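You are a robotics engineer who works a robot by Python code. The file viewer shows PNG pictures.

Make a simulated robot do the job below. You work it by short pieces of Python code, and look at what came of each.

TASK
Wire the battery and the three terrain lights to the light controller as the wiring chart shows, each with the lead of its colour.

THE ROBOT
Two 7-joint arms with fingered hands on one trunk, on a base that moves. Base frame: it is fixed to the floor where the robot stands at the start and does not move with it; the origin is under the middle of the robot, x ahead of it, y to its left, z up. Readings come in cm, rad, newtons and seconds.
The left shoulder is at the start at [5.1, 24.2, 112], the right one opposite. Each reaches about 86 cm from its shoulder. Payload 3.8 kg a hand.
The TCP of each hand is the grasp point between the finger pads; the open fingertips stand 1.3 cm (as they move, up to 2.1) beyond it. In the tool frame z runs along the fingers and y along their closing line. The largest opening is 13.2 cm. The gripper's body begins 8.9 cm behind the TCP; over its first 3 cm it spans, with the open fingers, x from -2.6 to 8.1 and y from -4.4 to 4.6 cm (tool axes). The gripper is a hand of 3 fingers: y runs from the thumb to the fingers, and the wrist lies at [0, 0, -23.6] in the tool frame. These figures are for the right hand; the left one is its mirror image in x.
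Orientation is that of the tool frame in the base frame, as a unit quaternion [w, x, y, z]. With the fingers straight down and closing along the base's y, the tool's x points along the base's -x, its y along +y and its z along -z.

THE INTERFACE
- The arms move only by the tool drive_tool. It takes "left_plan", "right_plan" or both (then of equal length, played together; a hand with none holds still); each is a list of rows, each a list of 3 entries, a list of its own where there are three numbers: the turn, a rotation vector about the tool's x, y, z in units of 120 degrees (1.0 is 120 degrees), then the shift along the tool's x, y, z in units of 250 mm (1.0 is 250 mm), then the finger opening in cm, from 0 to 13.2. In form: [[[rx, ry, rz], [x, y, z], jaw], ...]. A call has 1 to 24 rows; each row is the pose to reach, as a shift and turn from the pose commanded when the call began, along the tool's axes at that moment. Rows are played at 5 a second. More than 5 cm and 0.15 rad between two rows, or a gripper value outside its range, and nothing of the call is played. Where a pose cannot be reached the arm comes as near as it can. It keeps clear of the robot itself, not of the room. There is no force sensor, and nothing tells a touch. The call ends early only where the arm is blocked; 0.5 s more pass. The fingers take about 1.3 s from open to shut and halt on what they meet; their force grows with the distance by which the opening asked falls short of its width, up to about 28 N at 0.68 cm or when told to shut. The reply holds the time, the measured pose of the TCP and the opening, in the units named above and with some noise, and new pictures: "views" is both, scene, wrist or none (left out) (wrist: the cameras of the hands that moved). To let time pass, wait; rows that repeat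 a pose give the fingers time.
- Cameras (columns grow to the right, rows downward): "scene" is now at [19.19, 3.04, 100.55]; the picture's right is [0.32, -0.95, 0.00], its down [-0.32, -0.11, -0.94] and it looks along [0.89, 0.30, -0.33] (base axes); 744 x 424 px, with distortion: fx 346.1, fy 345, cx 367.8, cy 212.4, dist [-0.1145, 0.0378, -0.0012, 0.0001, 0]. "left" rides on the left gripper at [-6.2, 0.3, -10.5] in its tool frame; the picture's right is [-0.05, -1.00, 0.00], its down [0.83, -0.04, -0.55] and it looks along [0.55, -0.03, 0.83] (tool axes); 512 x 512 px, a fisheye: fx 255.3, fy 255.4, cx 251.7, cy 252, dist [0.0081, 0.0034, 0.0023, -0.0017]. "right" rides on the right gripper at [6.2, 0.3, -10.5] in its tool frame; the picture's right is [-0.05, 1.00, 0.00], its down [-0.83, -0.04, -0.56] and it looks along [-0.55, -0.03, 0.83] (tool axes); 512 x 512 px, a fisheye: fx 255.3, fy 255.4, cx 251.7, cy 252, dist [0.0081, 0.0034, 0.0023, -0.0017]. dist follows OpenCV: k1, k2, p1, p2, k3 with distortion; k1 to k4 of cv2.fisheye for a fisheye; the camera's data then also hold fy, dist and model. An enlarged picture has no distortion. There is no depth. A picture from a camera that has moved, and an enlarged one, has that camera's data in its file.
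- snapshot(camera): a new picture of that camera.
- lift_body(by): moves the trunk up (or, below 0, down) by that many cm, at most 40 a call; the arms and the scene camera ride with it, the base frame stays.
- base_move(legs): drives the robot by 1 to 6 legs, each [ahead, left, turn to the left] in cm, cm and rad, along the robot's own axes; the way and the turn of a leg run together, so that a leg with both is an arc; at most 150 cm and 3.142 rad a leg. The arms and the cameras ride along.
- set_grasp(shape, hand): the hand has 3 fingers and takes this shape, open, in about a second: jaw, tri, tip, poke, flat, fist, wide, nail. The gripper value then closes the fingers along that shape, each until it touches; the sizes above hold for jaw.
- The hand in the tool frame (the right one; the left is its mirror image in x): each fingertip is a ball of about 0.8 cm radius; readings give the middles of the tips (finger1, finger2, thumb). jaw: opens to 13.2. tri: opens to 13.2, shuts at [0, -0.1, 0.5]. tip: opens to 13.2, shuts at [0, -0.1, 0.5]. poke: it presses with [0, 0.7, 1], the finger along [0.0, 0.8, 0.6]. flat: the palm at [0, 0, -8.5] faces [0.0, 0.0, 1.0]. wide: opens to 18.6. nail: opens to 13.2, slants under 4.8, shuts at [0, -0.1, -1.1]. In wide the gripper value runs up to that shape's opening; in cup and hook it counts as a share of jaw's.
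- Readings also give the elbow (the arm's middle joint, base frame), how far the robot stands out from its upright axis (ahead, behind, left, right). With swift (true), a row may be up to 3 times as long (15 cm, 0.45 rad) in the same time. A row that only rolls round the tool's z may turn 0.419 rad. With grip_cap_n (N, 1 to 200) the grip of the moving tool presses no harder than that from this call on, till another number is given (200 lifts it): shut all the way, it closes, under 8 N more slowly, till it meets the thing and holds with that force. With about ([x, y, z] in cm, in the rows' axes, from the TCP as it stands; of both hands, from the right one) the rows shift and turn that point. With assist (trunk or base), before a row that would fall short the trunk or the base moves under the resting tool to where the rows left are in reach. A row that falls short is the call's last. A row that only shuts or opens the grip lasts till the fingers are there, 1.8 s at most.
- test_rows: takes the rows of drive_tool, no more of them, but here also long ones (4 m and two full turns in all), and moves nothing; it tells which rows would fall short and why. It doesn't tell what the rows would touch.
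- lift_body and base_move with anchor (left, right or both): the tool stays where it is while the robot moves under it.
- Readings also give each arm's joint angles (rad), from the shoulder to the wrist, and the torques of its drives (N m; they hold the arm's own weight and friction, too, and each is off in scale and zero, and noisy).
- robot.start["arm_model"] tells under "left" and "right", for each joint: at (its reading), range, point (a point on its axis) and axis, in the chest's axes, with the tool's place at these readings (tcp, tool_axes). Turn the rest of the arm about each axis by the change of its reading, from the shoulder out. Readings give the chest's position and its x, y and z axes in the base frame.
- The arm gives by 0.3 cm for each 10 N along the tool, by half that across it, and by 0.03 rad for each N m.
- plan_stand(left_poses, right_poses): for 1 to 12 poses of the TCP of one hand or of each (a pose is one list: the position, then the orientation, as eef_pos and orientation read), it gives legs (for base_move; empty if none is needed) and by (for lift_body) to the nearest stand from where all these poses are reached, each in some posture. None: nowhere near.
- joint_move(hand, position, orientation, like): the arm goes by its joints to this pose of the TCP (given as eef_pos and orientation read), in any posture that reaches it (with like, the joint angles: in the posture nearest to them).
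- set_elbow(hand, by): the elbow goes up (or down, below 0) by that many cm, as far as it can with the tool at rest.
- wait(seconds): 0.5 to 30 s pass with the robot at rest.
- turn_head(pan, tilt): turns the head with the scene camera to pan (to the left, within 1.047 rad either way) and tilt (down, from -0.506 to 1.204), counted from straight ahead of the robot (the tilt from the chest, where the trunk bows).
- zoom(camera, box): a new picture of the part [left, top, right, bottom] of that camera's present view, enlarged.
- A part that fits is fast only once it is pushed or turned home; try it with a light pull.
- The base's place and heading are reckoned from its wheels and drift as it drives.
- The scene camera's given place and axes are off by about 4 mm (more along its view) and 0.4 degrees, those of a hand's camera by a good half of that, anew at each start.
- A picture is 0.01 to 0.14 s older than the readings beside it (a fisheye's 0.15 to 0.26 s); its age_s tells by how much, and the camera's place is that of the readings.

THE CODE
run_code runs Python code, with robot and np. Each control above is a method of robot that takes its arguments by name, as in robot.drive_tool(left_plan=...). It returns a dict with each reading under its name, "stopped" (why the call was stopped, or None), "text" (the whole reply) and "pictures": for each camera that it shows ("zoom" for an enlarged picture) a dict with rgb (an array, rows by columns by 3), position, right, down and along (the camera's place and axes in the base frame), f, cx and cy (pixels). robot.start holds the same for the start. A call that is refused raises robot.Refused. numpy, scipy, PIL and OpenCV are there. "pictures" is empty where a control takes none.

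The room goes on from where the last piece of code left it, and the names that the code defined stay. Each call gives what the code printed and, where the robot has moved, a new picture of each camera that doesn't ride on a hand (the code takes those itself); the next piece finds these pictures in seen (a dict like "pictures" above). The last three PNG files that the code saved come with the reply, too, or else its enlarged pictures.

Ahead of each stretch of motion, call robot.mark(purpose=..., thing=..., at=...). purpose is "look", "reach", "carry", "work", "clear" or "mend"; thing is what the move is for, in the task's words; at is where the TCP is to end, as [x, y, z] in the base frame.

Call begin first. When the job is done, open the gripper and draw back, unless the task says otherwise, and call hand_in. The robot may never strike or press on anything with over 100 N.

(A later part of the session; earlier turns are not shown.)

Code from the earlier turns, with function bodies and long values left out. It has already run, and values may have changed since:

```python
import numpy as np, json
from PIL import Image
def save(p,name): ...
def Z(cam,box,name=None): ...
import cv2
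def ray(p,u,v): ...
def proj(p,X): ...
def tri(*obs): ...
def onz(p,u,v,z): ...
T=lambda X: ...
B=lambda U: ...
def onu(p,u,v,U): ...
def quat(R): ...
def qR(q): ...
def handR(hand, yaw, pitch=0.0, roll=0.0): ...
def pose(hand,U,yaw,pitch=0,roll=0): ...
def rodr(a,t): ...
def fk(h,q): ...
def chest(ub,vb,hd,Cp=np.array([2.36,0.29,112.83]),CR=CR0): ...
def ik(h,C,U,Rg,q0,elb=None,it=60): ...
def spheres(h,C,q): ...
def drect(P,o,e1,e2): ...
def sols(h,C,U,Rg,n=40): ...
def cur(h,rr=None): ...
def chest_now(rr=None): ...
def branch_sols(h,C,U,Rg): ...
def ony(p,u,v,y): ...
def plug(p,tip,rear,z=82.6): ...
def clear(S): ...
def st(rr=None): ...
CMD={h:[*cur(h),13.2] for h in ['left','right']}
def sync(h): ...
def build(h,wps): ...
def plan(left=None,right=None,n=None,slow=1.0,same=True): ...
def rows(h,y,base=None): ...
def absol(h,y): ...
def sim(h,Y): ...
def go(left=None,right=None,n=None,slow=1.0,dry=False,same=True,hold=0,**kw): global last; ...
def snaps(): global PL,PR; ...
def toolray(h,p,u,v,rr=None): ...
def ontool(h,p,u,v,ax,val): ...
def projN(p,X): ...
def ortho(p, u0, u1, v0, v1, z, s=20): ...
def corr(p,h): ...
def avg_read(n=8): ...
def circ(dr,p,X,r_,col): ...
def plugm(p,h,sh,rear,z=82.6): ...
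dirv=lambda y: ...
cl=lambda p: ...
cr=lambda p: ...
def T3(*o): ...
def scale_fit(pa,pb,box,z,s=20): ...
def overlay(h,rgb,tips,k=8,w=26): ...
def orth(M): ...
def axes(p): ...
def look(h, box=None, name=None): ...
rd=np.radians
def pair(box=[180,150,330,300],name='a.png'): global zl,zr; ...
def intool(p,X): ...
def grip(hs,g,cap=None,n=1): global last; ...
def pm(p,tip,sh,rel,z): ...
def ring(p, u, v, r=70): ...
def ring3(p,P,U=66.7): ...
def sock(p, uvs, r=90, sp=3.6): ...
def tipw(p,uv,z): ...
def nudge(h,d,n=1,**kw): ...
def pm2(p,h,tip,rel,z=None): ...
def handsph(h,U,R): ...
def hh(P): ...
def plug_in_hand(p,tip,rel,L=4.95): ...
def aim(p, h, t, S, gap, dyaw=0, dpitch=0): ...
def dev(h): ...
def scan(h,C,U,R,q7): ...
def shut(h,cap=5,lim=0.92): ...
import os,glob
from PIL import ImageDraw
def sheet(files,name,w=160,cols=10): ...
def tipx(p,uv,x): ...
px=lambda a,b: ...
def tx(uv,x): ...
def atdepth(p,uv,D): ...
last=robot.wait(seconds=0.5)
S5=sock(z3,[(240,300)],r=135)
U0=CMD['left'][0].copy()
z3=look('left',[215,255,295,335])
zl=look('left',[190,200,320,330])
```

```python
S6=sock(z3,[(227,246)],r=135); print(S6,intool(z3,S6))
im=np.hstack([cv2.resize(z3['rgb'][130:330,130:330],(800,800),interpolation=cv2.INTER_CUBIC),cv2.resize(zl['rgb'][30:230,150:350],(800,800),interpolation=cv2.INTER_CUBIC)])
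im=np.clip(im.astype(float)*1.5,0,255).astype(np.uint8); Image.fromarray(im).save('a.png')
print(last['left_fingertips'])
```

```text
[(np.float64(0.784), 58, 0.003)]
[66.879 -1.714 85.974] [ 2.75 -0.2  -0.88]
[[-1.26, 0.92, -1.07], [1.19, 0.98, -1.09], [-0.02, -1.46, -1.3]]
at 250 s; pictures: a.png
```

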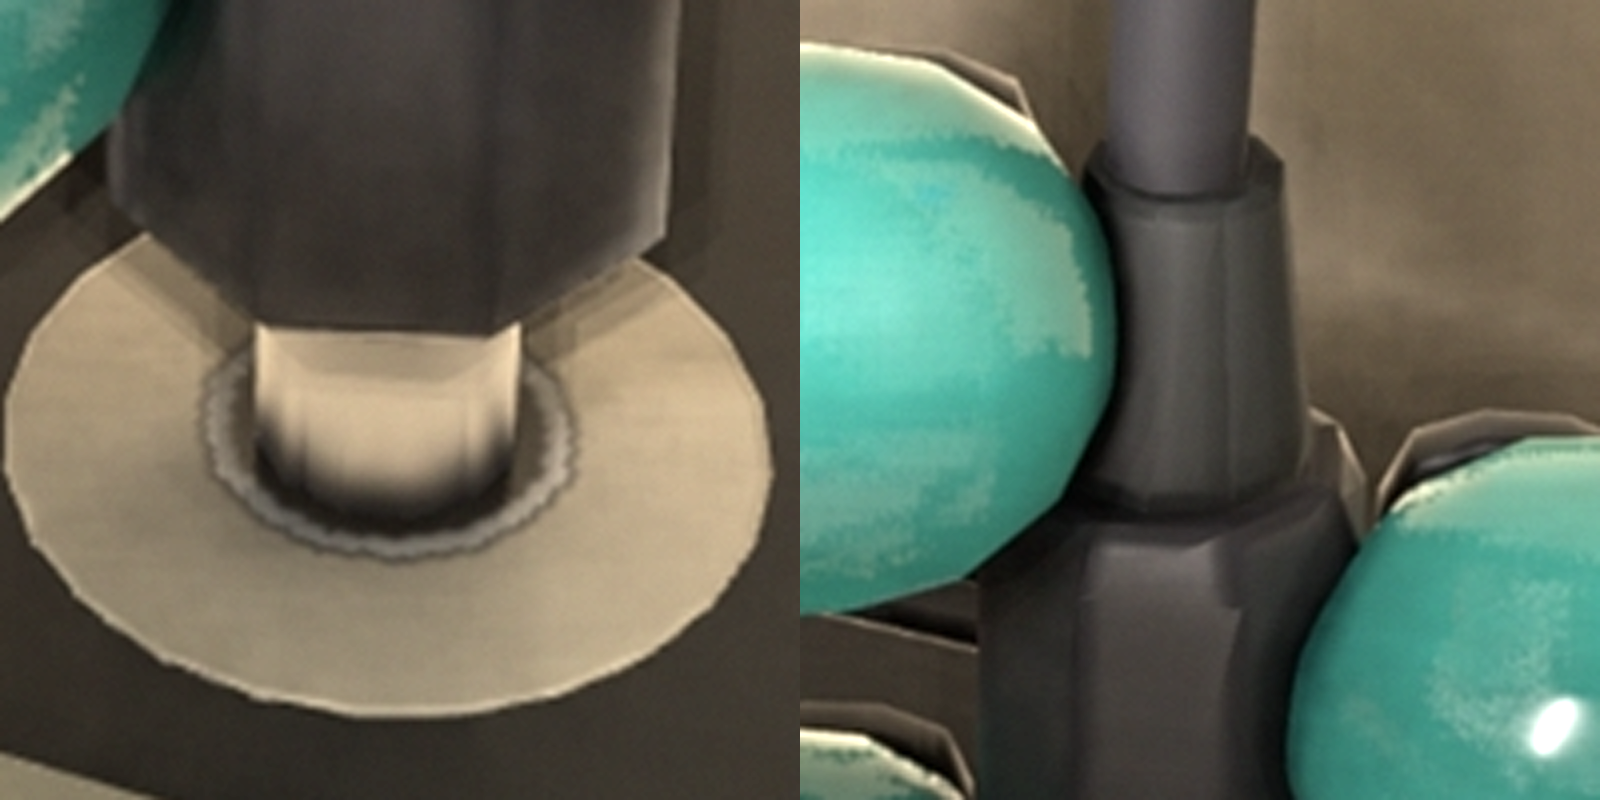

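```python
U0=CMD['left'][0].copy()
go(left=[(U0+[0.15,-0.09,-0.08],),(U0+[0.55,-0.12,-0.1],)],n=3,hold=1,grip_cap_n=7); dev('left')
z3=look('left',[215,255,295,335]); zl=look('left',[190,200,320,330])
Image.fromarray(np.hstack([z3['rgb'],zl['rgb']])).save('a.png')
```

```text
left pos dev [-0.62 -0.    0.27] rot dev deg (u,v,z) [-0.38  0.26 -0.19] hand pitch -0.3 yaw -0.2 wrist [-1.73, 0.5, -0.06] gap 0.61
at 251 s; pictures: scene, a.png
```

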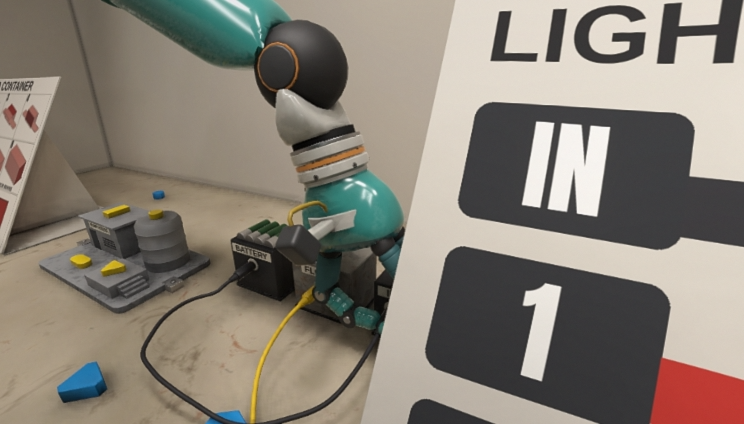

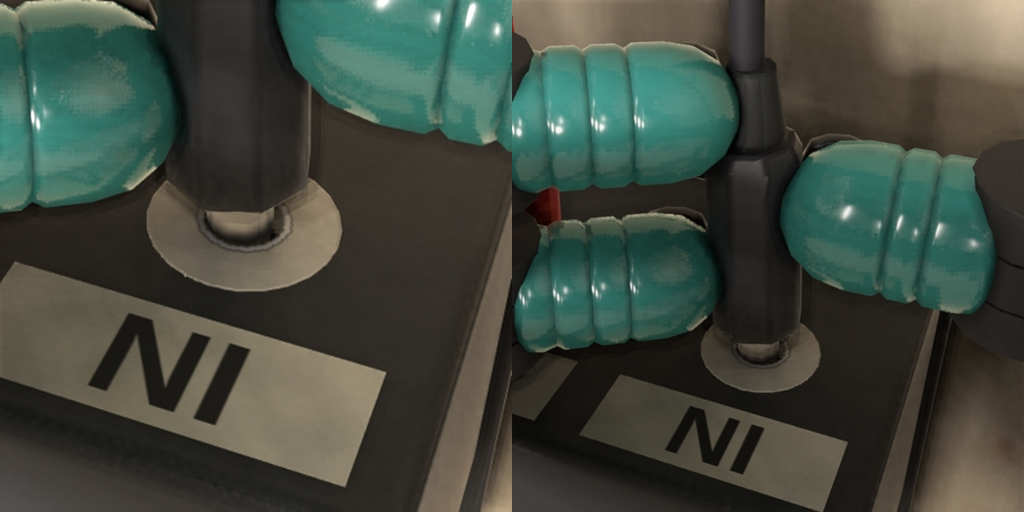

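```python
S6=sock(z3,[(244,228)],r=135); print(S6,intool(z3,S6))
U0=CMD['left'][0].copy()
go(left=[(U0+[0.08,0.11,-0.05],),(U0+[0.35,0.11,-0.07],)],n=3,hold=1,grip_cap_n=9); dev('left')
z3=look('left',[215,255,295,335]); zl=look('left',[190,200,320,330])
Image.fromarray(np.hstack([z3['rgb'],zl['rgb']])).save('a.png')
```

```text
[(np.float64(0.76), 61, 0.003)]
[67.131 -1.677 85.929] [ 2.45 -0.33 -0.98]
left pos dev [-0.46 -0.15  0.32] rot dev deg (u,v,z) [-0.39  0.13 -0.29] hand pitch -0.1 yaw -0.3 wrist [-1.47, 0.34, -0.06] gap 0.52
at 251 s; pictures: scene, a.png
```

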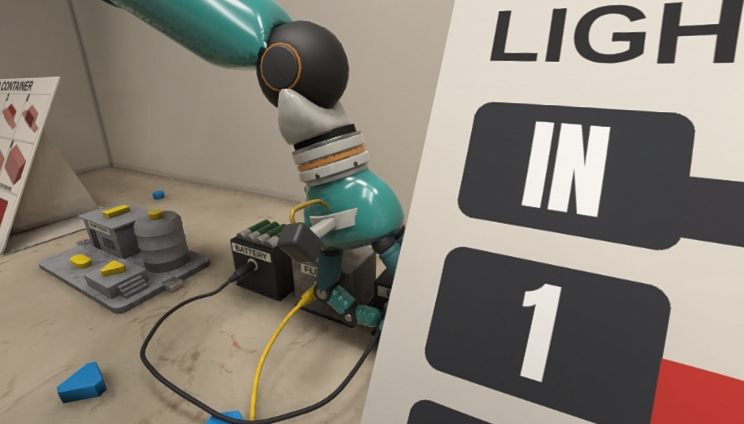

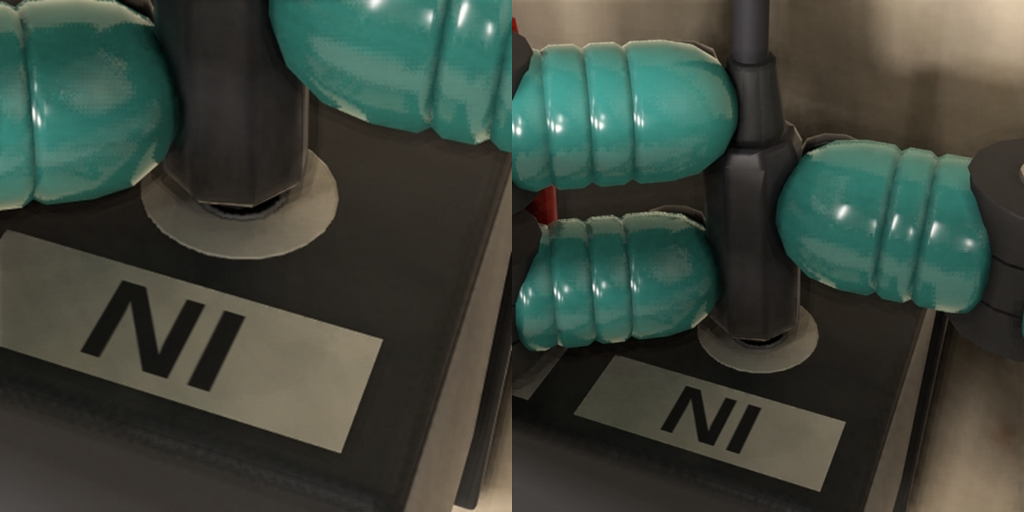

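```python
U0=CMD['left'][0].copy()
go(left=[(U0+[0.2,0.08,-0.03],),(U0+[0.65,0.1,-0.05],)],n=3,hold=1,grip_cap_n=12); dev('left')
z3=look('left',[215,255,295,335]); zl=look('left',[190,200,320,330])
Image.fromarray(np.hstack([z3['rgb'],zl['rgb']])).save('a.png')
```

```text
left pos dev [-1.13  0.04  0.38] rot dev deg (u,v,z) [-0.28  0.08 -0.51] hand pitch -0.1 yaw -0.5 wrist [-2.96, 0.55, 0.08] gap 0.48
at 252 s; pictures: scene, a.png
```

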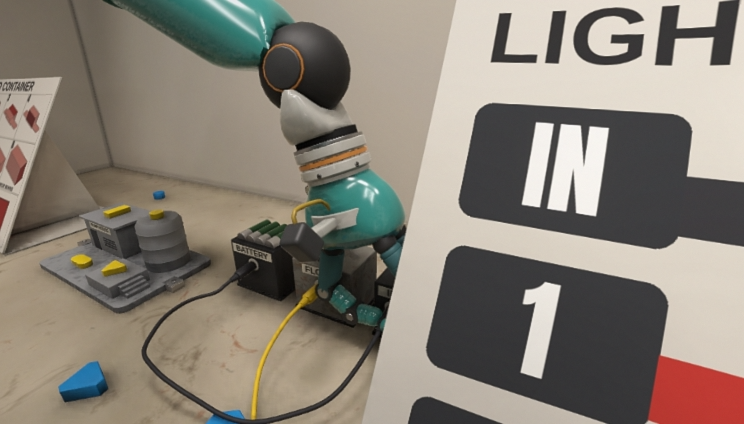

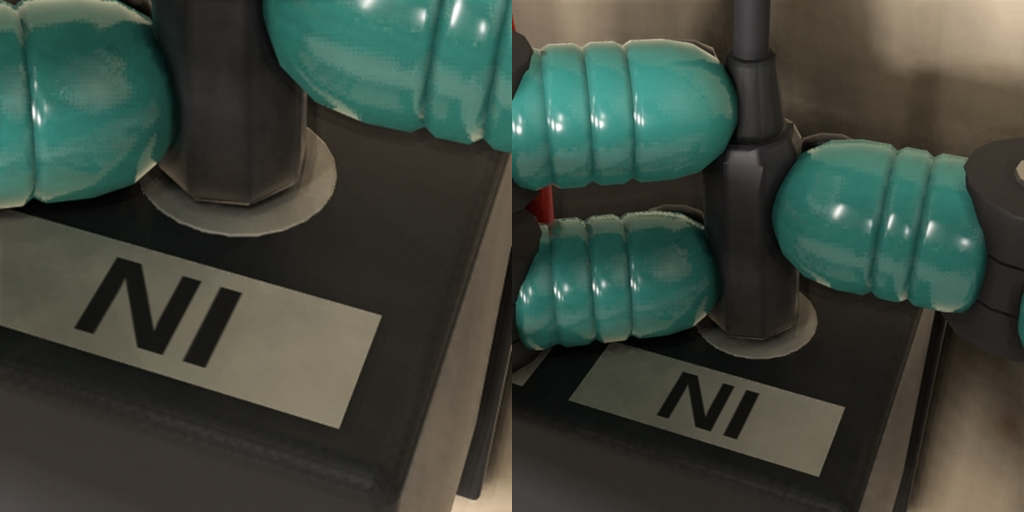

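```python
S7=sock(z3,[(238,178)],r=135); print(S7,intool(z3,S7))
z4=look('left',[222,255,286,319]); z5=look('left',[150,240,250,340])
Image.fromarray(np.hstack([np.clip(z4['rgb']*1.6,0,255).astype(np.uint8),np.clip(z5['rgb']*1.8,0,255).astype(np.uint8)])).save('a.png')
zs=Z('scene',[290,270,390,340],'b.png')
```

```text
[(np.float64(0.715), 45, 0.003)]
[67.556 -1.561 85.855] [ 1.88 -0.24 -0.99]
at 252 s; pictures: a.png, b.png
```

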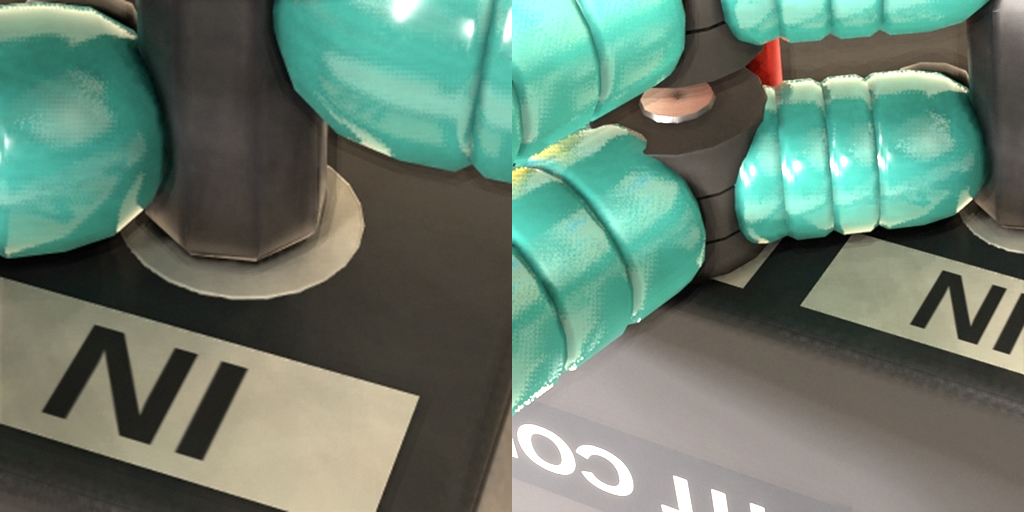

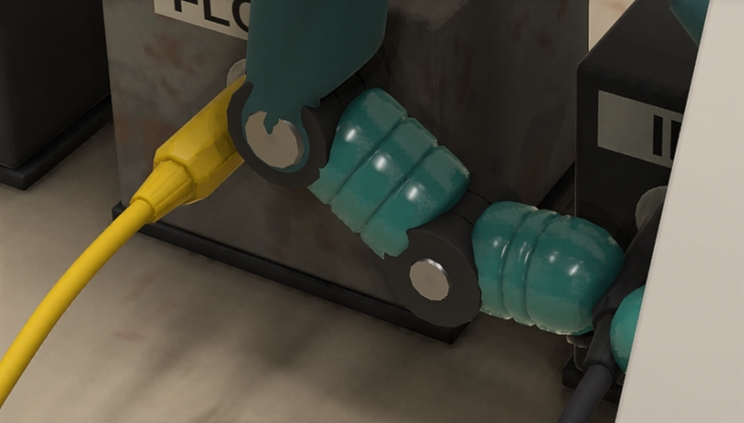

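```python
U0=CMD['left'][0].copy()
go(left=[(U0+[-1.5,0,0.03],)],n=3,hold=1); dev('left')
z4=look('left',[222,255,286,319]); zl=look('left',[190,200,320,330])
Image.fromarray(np.hstack([np.clip(z4['rgb']*1.6,0,255).astype(np.uint8),zl['rgb']])).save('a.png')
```

```text
left pos dev [0.3  0.08 0.41] rot dev deg (u,v,z) [-0.43 -0.43 -0.19] hand pitch 0.4 yaw -0.2 wrist [0.51, -0.16, -0.04] gap 0.36
at 253 s; pictures: scene, a.png
```

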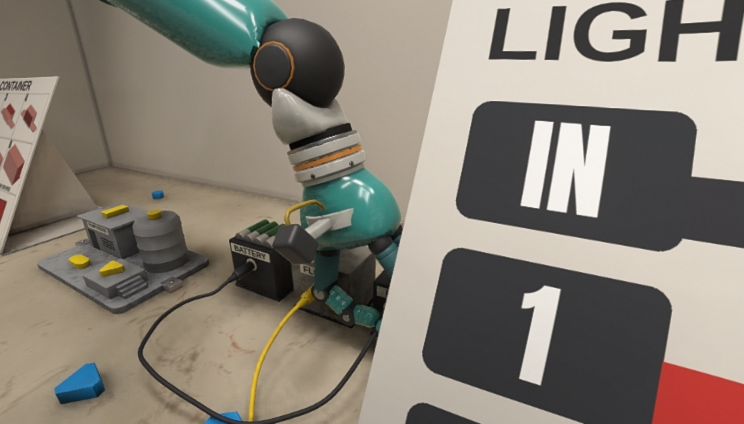

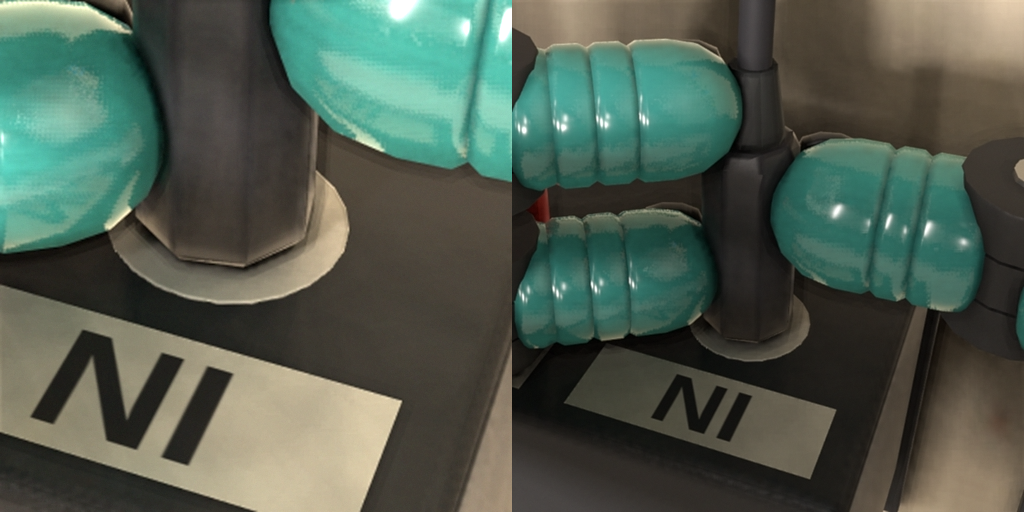

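```python
U0=CMD['left'][0].copy()
go(left=[(U0+[-0.17,0,0.0],)],n=1,hold=1); dev('left')
z4=look('left',[222,255,286,319]); zl=look('left',[190,200,320,330])
Image.fromarray(np.hstack([np.clip(z4['rgb']*1.6,0,255).astype(np.uint8),zl['rgb']])).save('a.png')
```

```text
left pos dev [ 0.38 -0.01  0.42] rot dev deg (u,v,z) [-0.32 -0.42 -0.08] hand pitch 0.4 yaw -0.1 wrist [1.07, -0.19, -0.07] gap 0.37
at 254 s; pictures: scene, a.png
```

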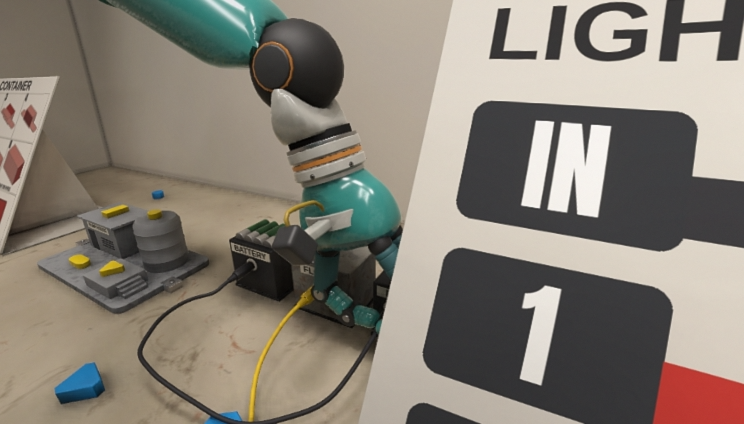

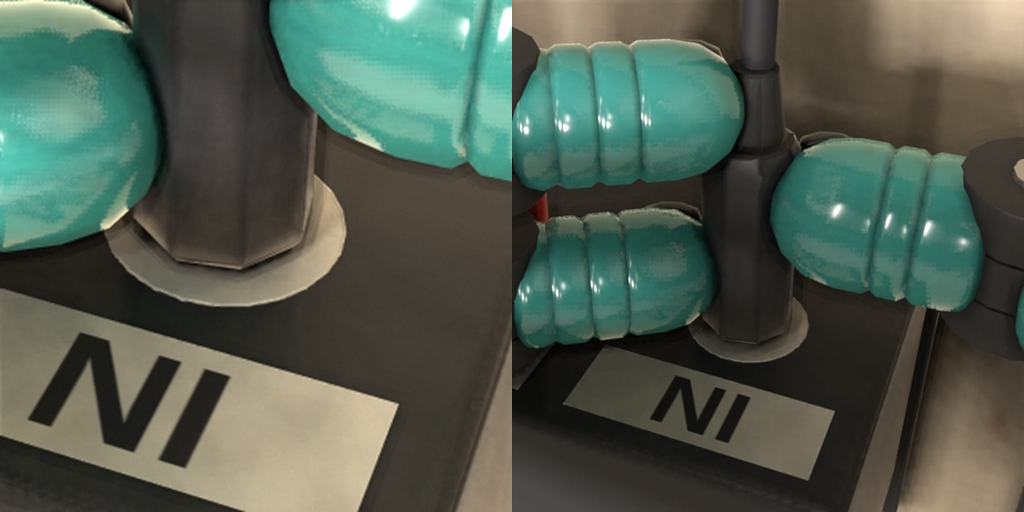

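```python
robot.mark(purpose="clear",thing="black lead plug in socket IN",at=list(B(np.array([56.,12.,104.]))))
nudge('left',[0.3,0,0],n=1)
grip(['left'],2.2,200,n=2); dev('left')
z4=look('left',[222,255,286,319]); zl=look('left',[190,200,320,330])
Image.fromarray(np.hstack([np.clip(z4['rgb']*1.6,0,255).astype(np.uint8),zl['rgb']])).save('a.png')
```

```text
left pos dev [-0.06  0.09  0.39] rot dev deg (u,v,z) [-0.29 -0.08 -0.14] hand pitch 0.1 yaw -0.1 wrist [-0.01, 0.3, -0.09] gap 2.15
at 256 s; pictures: scene, a.png
```

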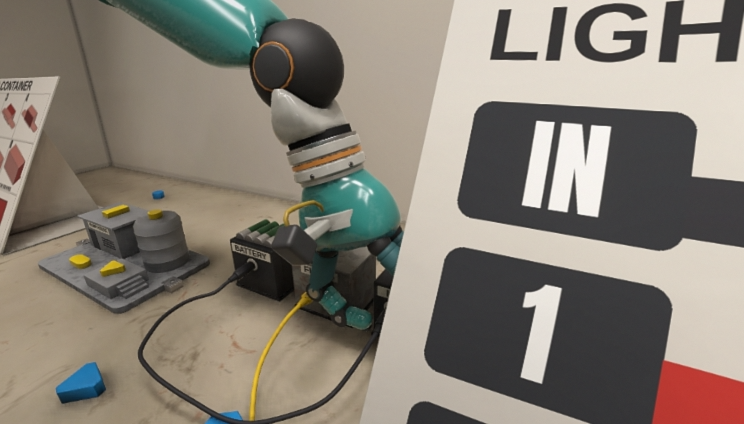

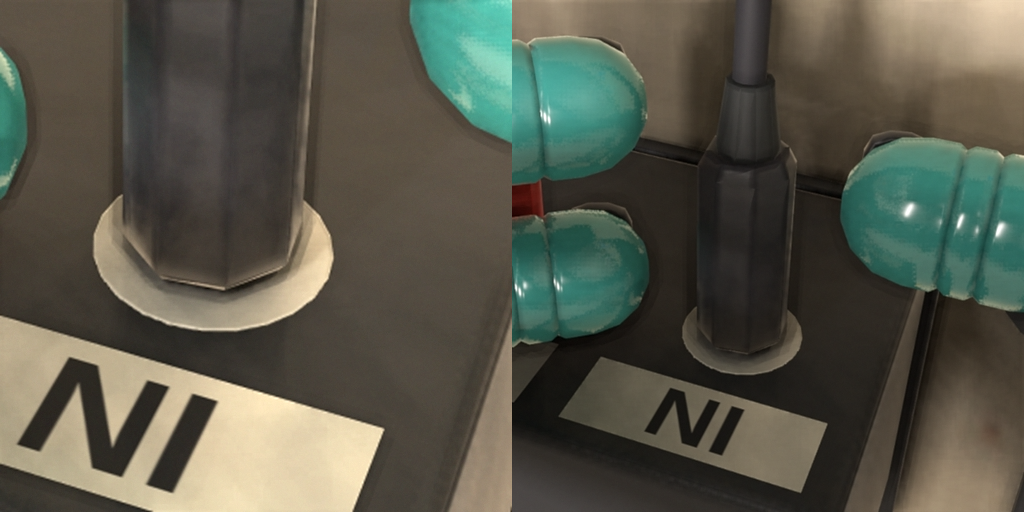

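```python
zrel=z4
robot.mark(purpose="work",thing="black lead plug in socket IN",at=list(B(CMD['left'][0])))
U0=CMD['left'][0].copy()
go(left=[(U0+[-0.42,-0.09,-0.25],CMD['left'][1],1.6)],n=2)
grip(['left'],0,18,n=2); dev('left')
z4=look('left',[222,255,286,319]); zl=look('left',[190,200,320,330])
Image.fromarray(np.hstack([np.clip(z4['rgb']*1.6,0,255).astype(np.uint8),zl['rgb']])).save('a.png')
```

```text
left pos dev [-0.03 -0.03  0.4 ] rot dev deg (u,v,z) [-0.29 -0.08 -0.14] hand pitch 0.1 yaw -0.1 wrist [-0.16, 0.4, -0.06] gap 0.63
at 258 s; pictures: scene, a.png
```

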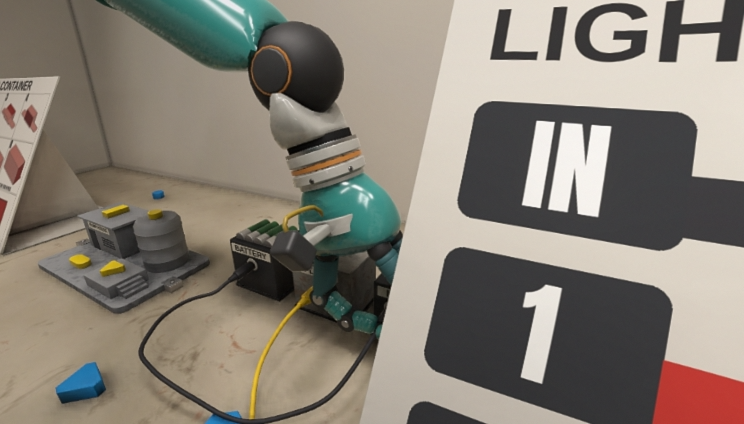

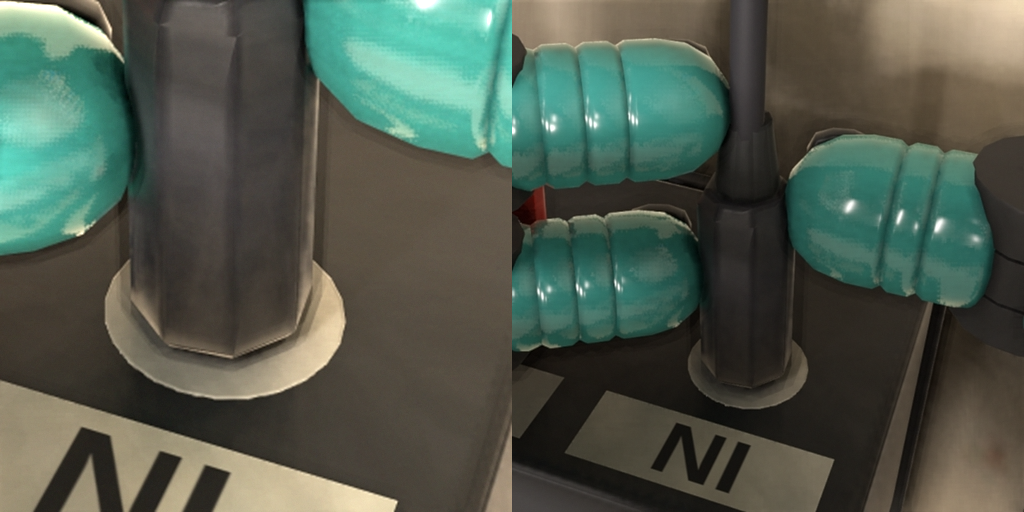

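```python
U0=CMD['left'][0].copy()
go(left=[(U0+[1.6,0.0,-0.08],)],n=4,hold=1); dev('left')
z4=look('left',[222,255,286,319]); zl=look('left',[190,200,320,330])
Image.fromarray(np.hstack([np.clip(z4['rgb']*1.6,0,255).astype(np.uint8),zl['rgb']])).save('a.png')
```

```text
left pos dev [-1.04 -0.13  0.29] rot dev deg (u,v,z) [-0.03  0.39  0.02] hand pitch -0.4 yaw 0.0 wrist [-3.34, 1.5, -0.03] gap 0.53
at 259 s; pictures: scene, a.png
```

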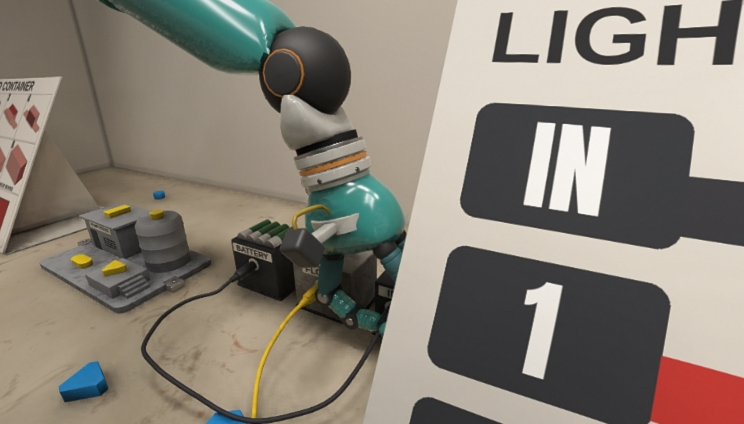

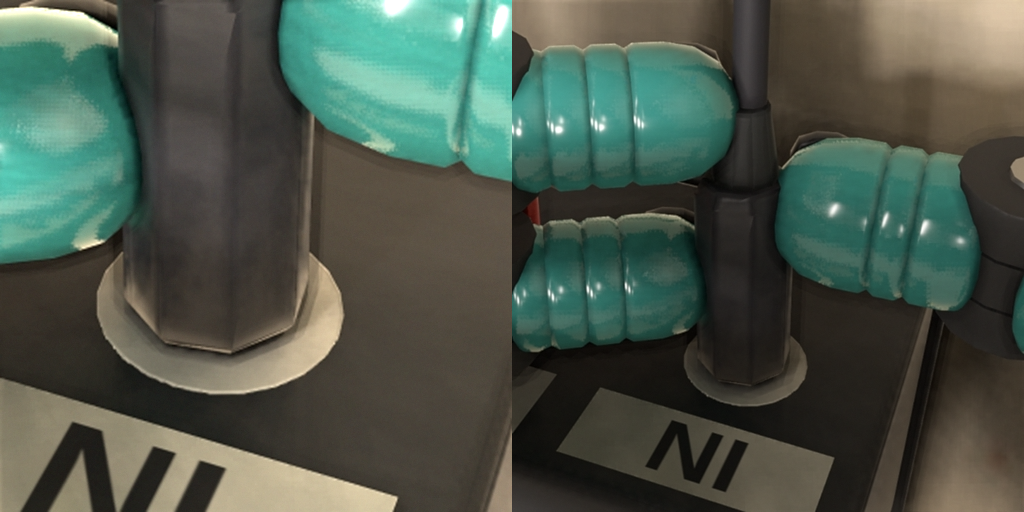

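```python
UP=np.array([57.,9.,103.])
robot.mark(purpose="clear",thing="black lead plug in socket IN",at=list(B(UP)))
nudge('left',[-1.3,0,0.05],n=2)
grip(['left'],2.2,200); print(last['left_finger_gap'])
if last['left_finger_gap']<1.9: grip(['left'],2.2,200,n=2); print(last['left_finger_gap'])
U0=CMD['left'][0].copy(); R0=CMD['left'][1]
W=[(U0-R0[:,2]*3.5+[-0.5,0,0],R0,2.2),(np.array([60.5,2.5,95.]),handR('left',0,0,rd(-12)),3.5),(UP,handR('left',0),6.0)]
go(left=W,slow=1.3,hold=1)
st()
f=look('left',None,'full.png')
```

```text
2.16
t 263.4 stopped None chest [ 21.9 -11.3 118.1]
left [ 58.55   6.36 100.2 ] yaw -0.2 z [-0.001 -0.088 -0.996] gap 5.24 q [ 0.18  2.56 -0.24  2.51  2.29 -0.68 -0.64] elb [ 45.  25. 144.] {'chart': 12.4, 'card': 48.1, 'mast': 13.7, 'wall': 33.6}
    tips [[-1.26, 3.52, -0.78], [1.18, 3.39, -0.79], [-0.01, -3.63, -0.82]]
right [ 42.87 -48.85 115.69] yaw -44.2 z [-0.002  0.001 -1.   ] gap 3.8 q [ 2.54  1.5  -1.97  2.09  2.19 -1.53 -0.3 ] elb [ 16. -61. 139.] {'chart': 17.1, 'card': 102.5, 'mast': 39.1, 'wall': 49.0}
    tips [[1.21, 2.77, -1.02], [-1.28, 2.78, -1.0], [-0.07, -2.83, -1.21]]
at 263 s; pictures: scene, full.png
```

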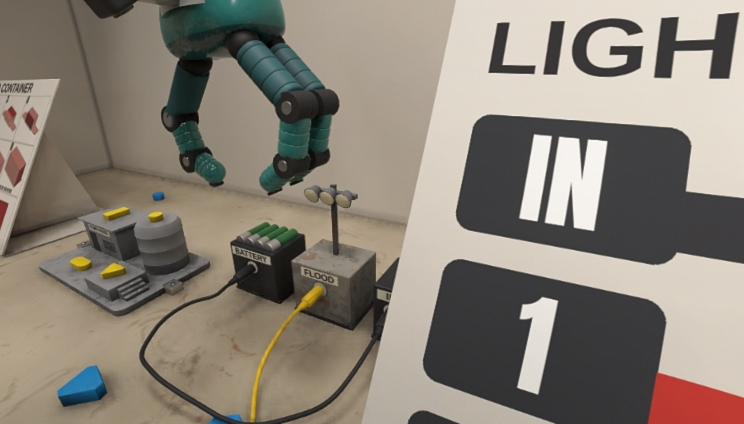

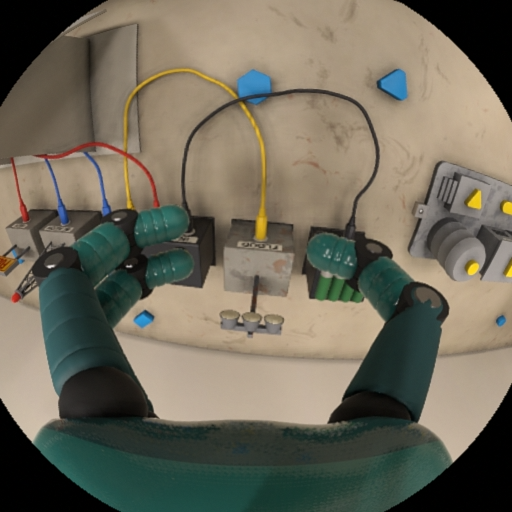

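```python
print(last['text'][:300]); print(last['text'][-400:])
sync('left')
zA=Z('left',[0,140,220,300]); zB=Z('left',[150,180,390,300])
PR=robot.snapshot(camera='right')['pictures']['right']
Image.fromarray(np.hstack([zA['rgb'],PR['rgb']])).save('a.png')
zs=Z('scene',[215,220,395,345],'b.png')
zs2=Z('scene',[20,170,240,320],'c.png')
```

```text
time: 263.4
left_eef_pos: [56.77, 15.66, 100.2]
left_orientation: [0.044, 0.996, 0.079, 0.003]
left_finger_gap: 5.24
left_shape: nail
left_fingertips: [[-1.26, 3.52, -0.78], [1.18, 3.39, -0.79], [-0.01, -3.63, -0.82]]
left_joint angles: [0.18, 2.555, -0.244, 2.512, 2.29, -0.677, -0.641]
left_joint t
02, -0.03, 0.01]
right_elbow: [25.24, -57.59, 138.94]
left joints allow a turn about the tool's z of: [2.443, -3.665]
trunk travel left (down, up): [-47.8, 0.3]
robot x, y, heading: [24.6, -7.89, -0.274]
stands out: [38.5, 28.0, 50.1, 55.4]
chest position: [23.45, -7.64, 118.08]
chest axes: [[0.9539, -0.267, -0.1368], [0.2696, 0.963, 0.0001], [0.1317, -0.037, 0.9906]]
head pan, tilt: [0.901, 0.38]
at 263 s; pictures: a.png, b.png, c.png
```

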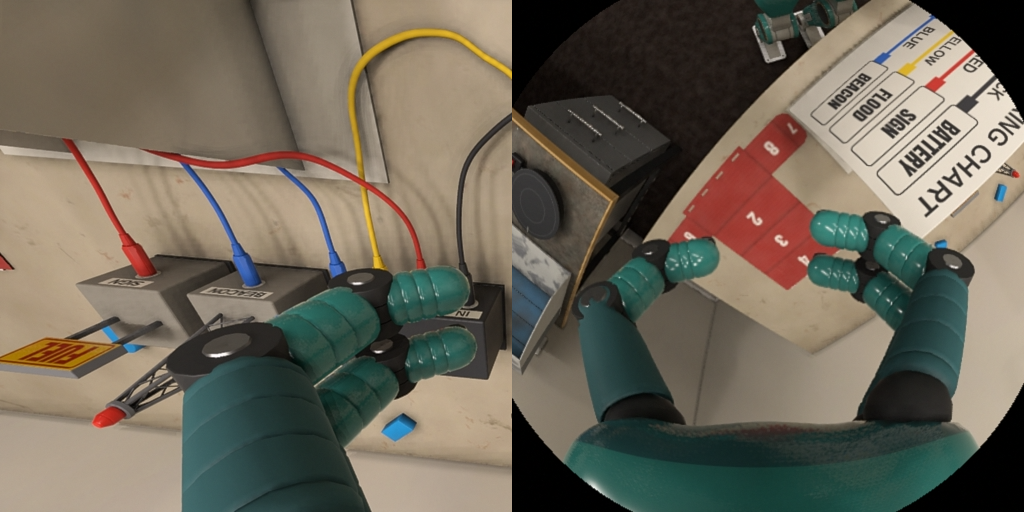

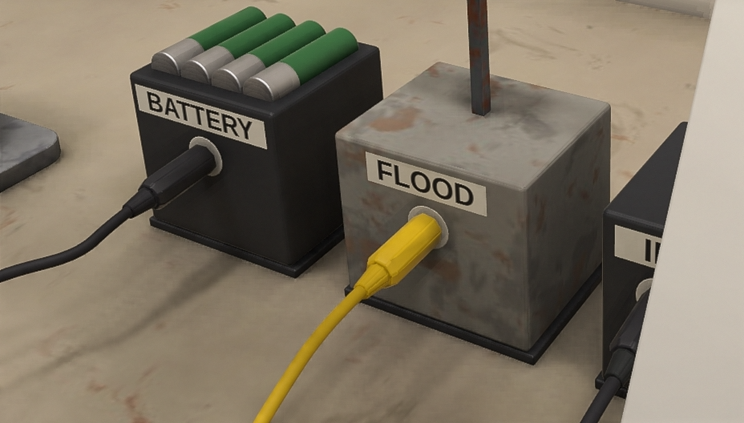

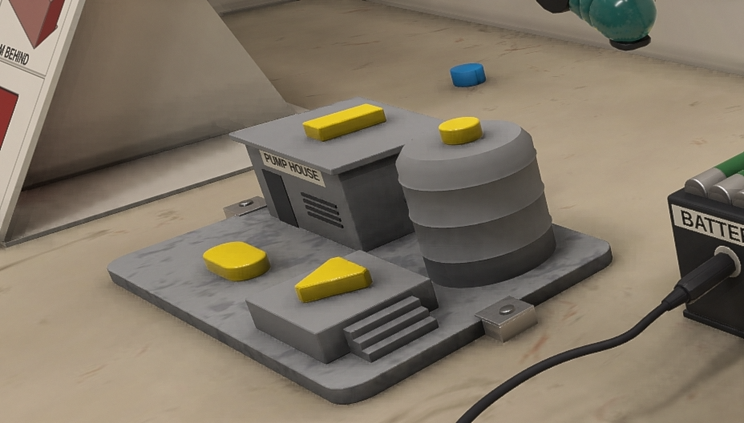

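```python
f=look('left',None)
zA=look('left',[90,170,200,250]); zH=look('left',[215,50,295,130]); zC=look('left',[5,170,105,250])
Image.fromarray(np.hstack([zA['rgb'],zH['rgb'],zC['rgb']])).save('a.png')
print('hex',T(onz(f,254,85,83.0)),'tri',T(onz(f,394,83,83.0)))
for n_,v_ in (('IN',-1.6),('1',-5.2),('2',-8.8),('3',-12.4)):
    print(n_,proj(zA,B(np.array([62.95,v_,86.1]))).round(0))
# earlier view of the same things, before the last plug went in
fl=sorted([x for x in glob.glob('pics/*left*.png')],key=lambda x:int(os.path.basename(x).split('_')[0])); print(fl[-30:])
P0s=robot.start['pictures']['scene']; S_now=robot.snapshot(camera='scene')['pictures']['scene']
Image.fromarray(np.vstack([P0s['rgb'],S_now['rgb']])).save('b.png')
```

```text
hex [50.55  4.79 83.  ] tri [47.95 19.41 83.  ]
IN [459. 250.]
1 [338. 240.]
2 [218. 230.]
3 [100. 220.]
['pics/720_left.png', 'pics/722_left.png', 'pics/724_left.png', 'pics/726_left.png', 'pics/730_left.png', 'pics/734_left.png', 'pics/736_left.png', 'pics/740_left.png', 'pics/742_left.png', 'pics/746_left.png', 'pics/748_left.png', 'pics/752_left.png', 'pics/754_left.png', 'pics/757_left.png', 'pics/759_left.png', 'pics/763_left.png', 'pics/765_left.png', 'pics/769_left.png', 'pics/771_left.png', 'pics/776_left.png', 'pics/778_left.png', 'pics/783_left.png', 'pics/785_left.png', 'pics/789_left.png', 'pics/791_left.png', 'pics/797_left.png', 'pics/804_left.png', 'pics/805_left.png', 'pics/807_left.png', 'pics/809_left.png']
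at 263 s; pictures: a.png, b.png
```

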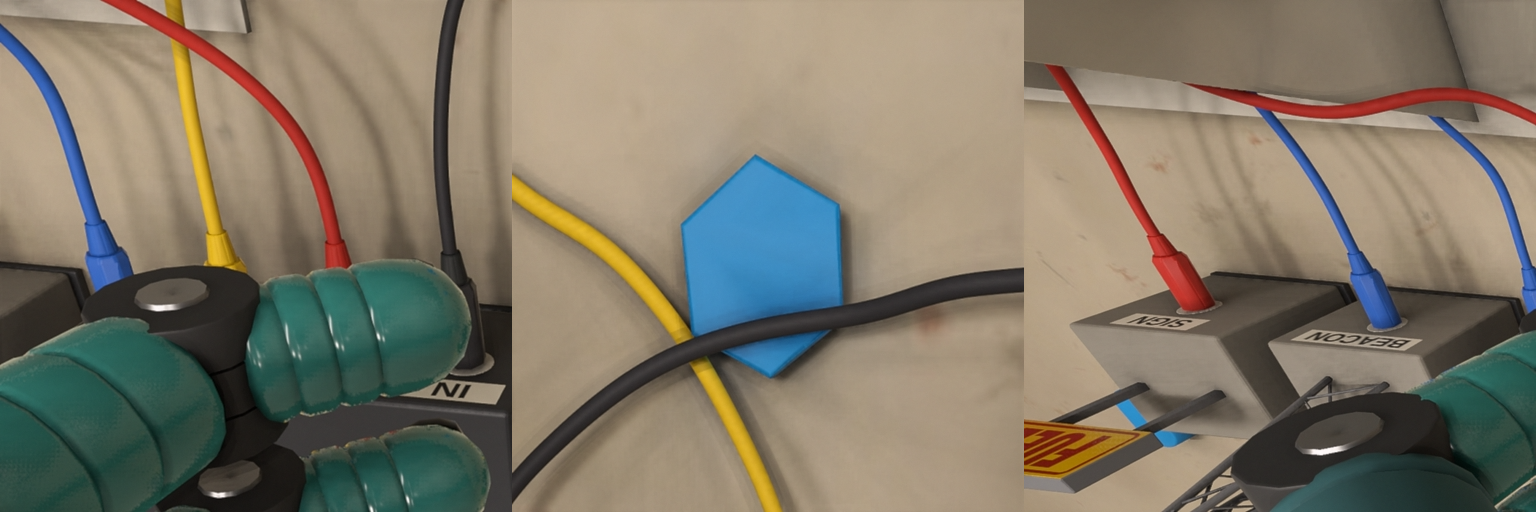

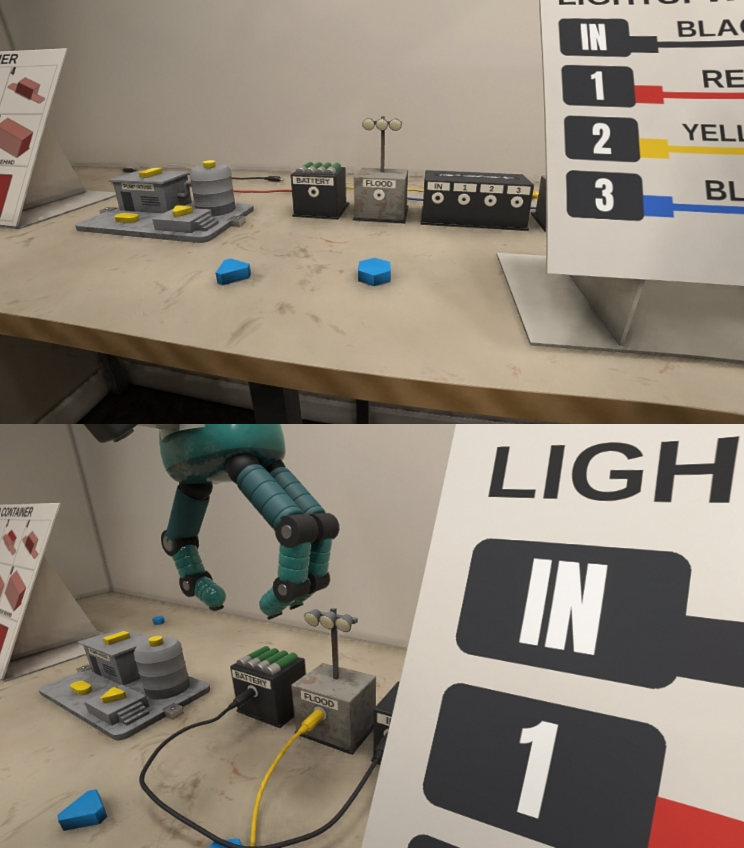

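```python
c=[T(onz(zH,*uv,83.4)) for uv in [(243,156),(326,205),(330,325),(260,376),(181,333),(170,225)]]
print('now centre',np.mean(c,0).round(2),'axis',np.degrees(np.arctan2(*(c[3]-c[0])[[1,0]])).round(1))
im=Image.fromarray(P0s['rgb']).crop((340,245,410,295)).resize((980,700),Image.LANCZOS); d=ImageDraw.Draw(im)
pts=[tuple((proj(P0s,B(x))-[340,245]+0.5)*14) for x in c]; d.line(pts+[pts[0]],fill=(255,0,0),width=2); im.save('a.png')
```

```text
now centre [50.8   4.88 83.4 ] axis 8.7
at 263 s; pictures: a.png
```

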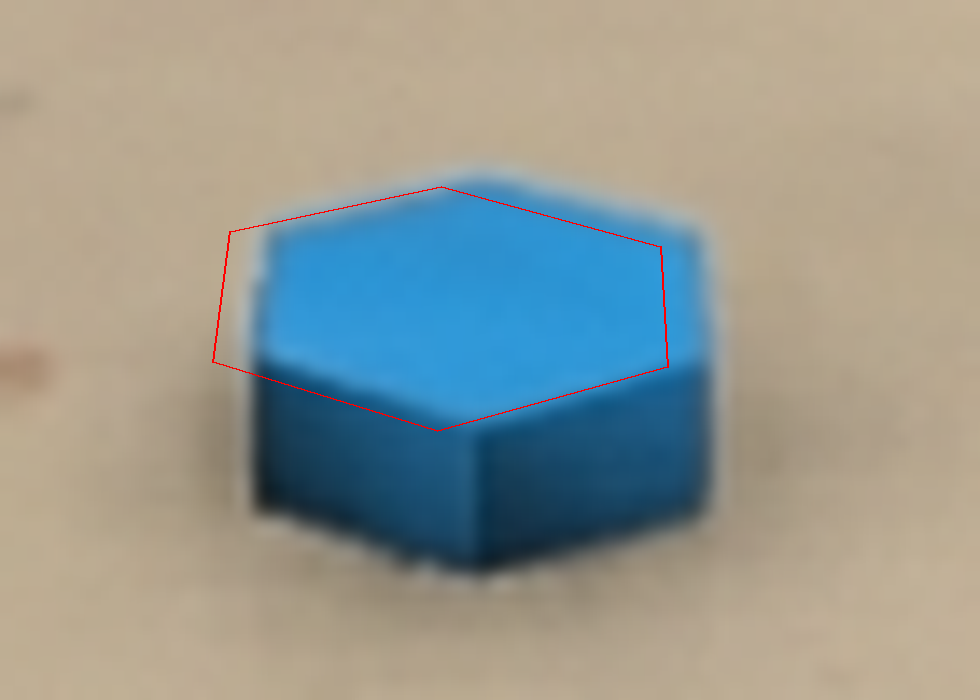

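Request:
hand_in()

```text
Handed in.
```

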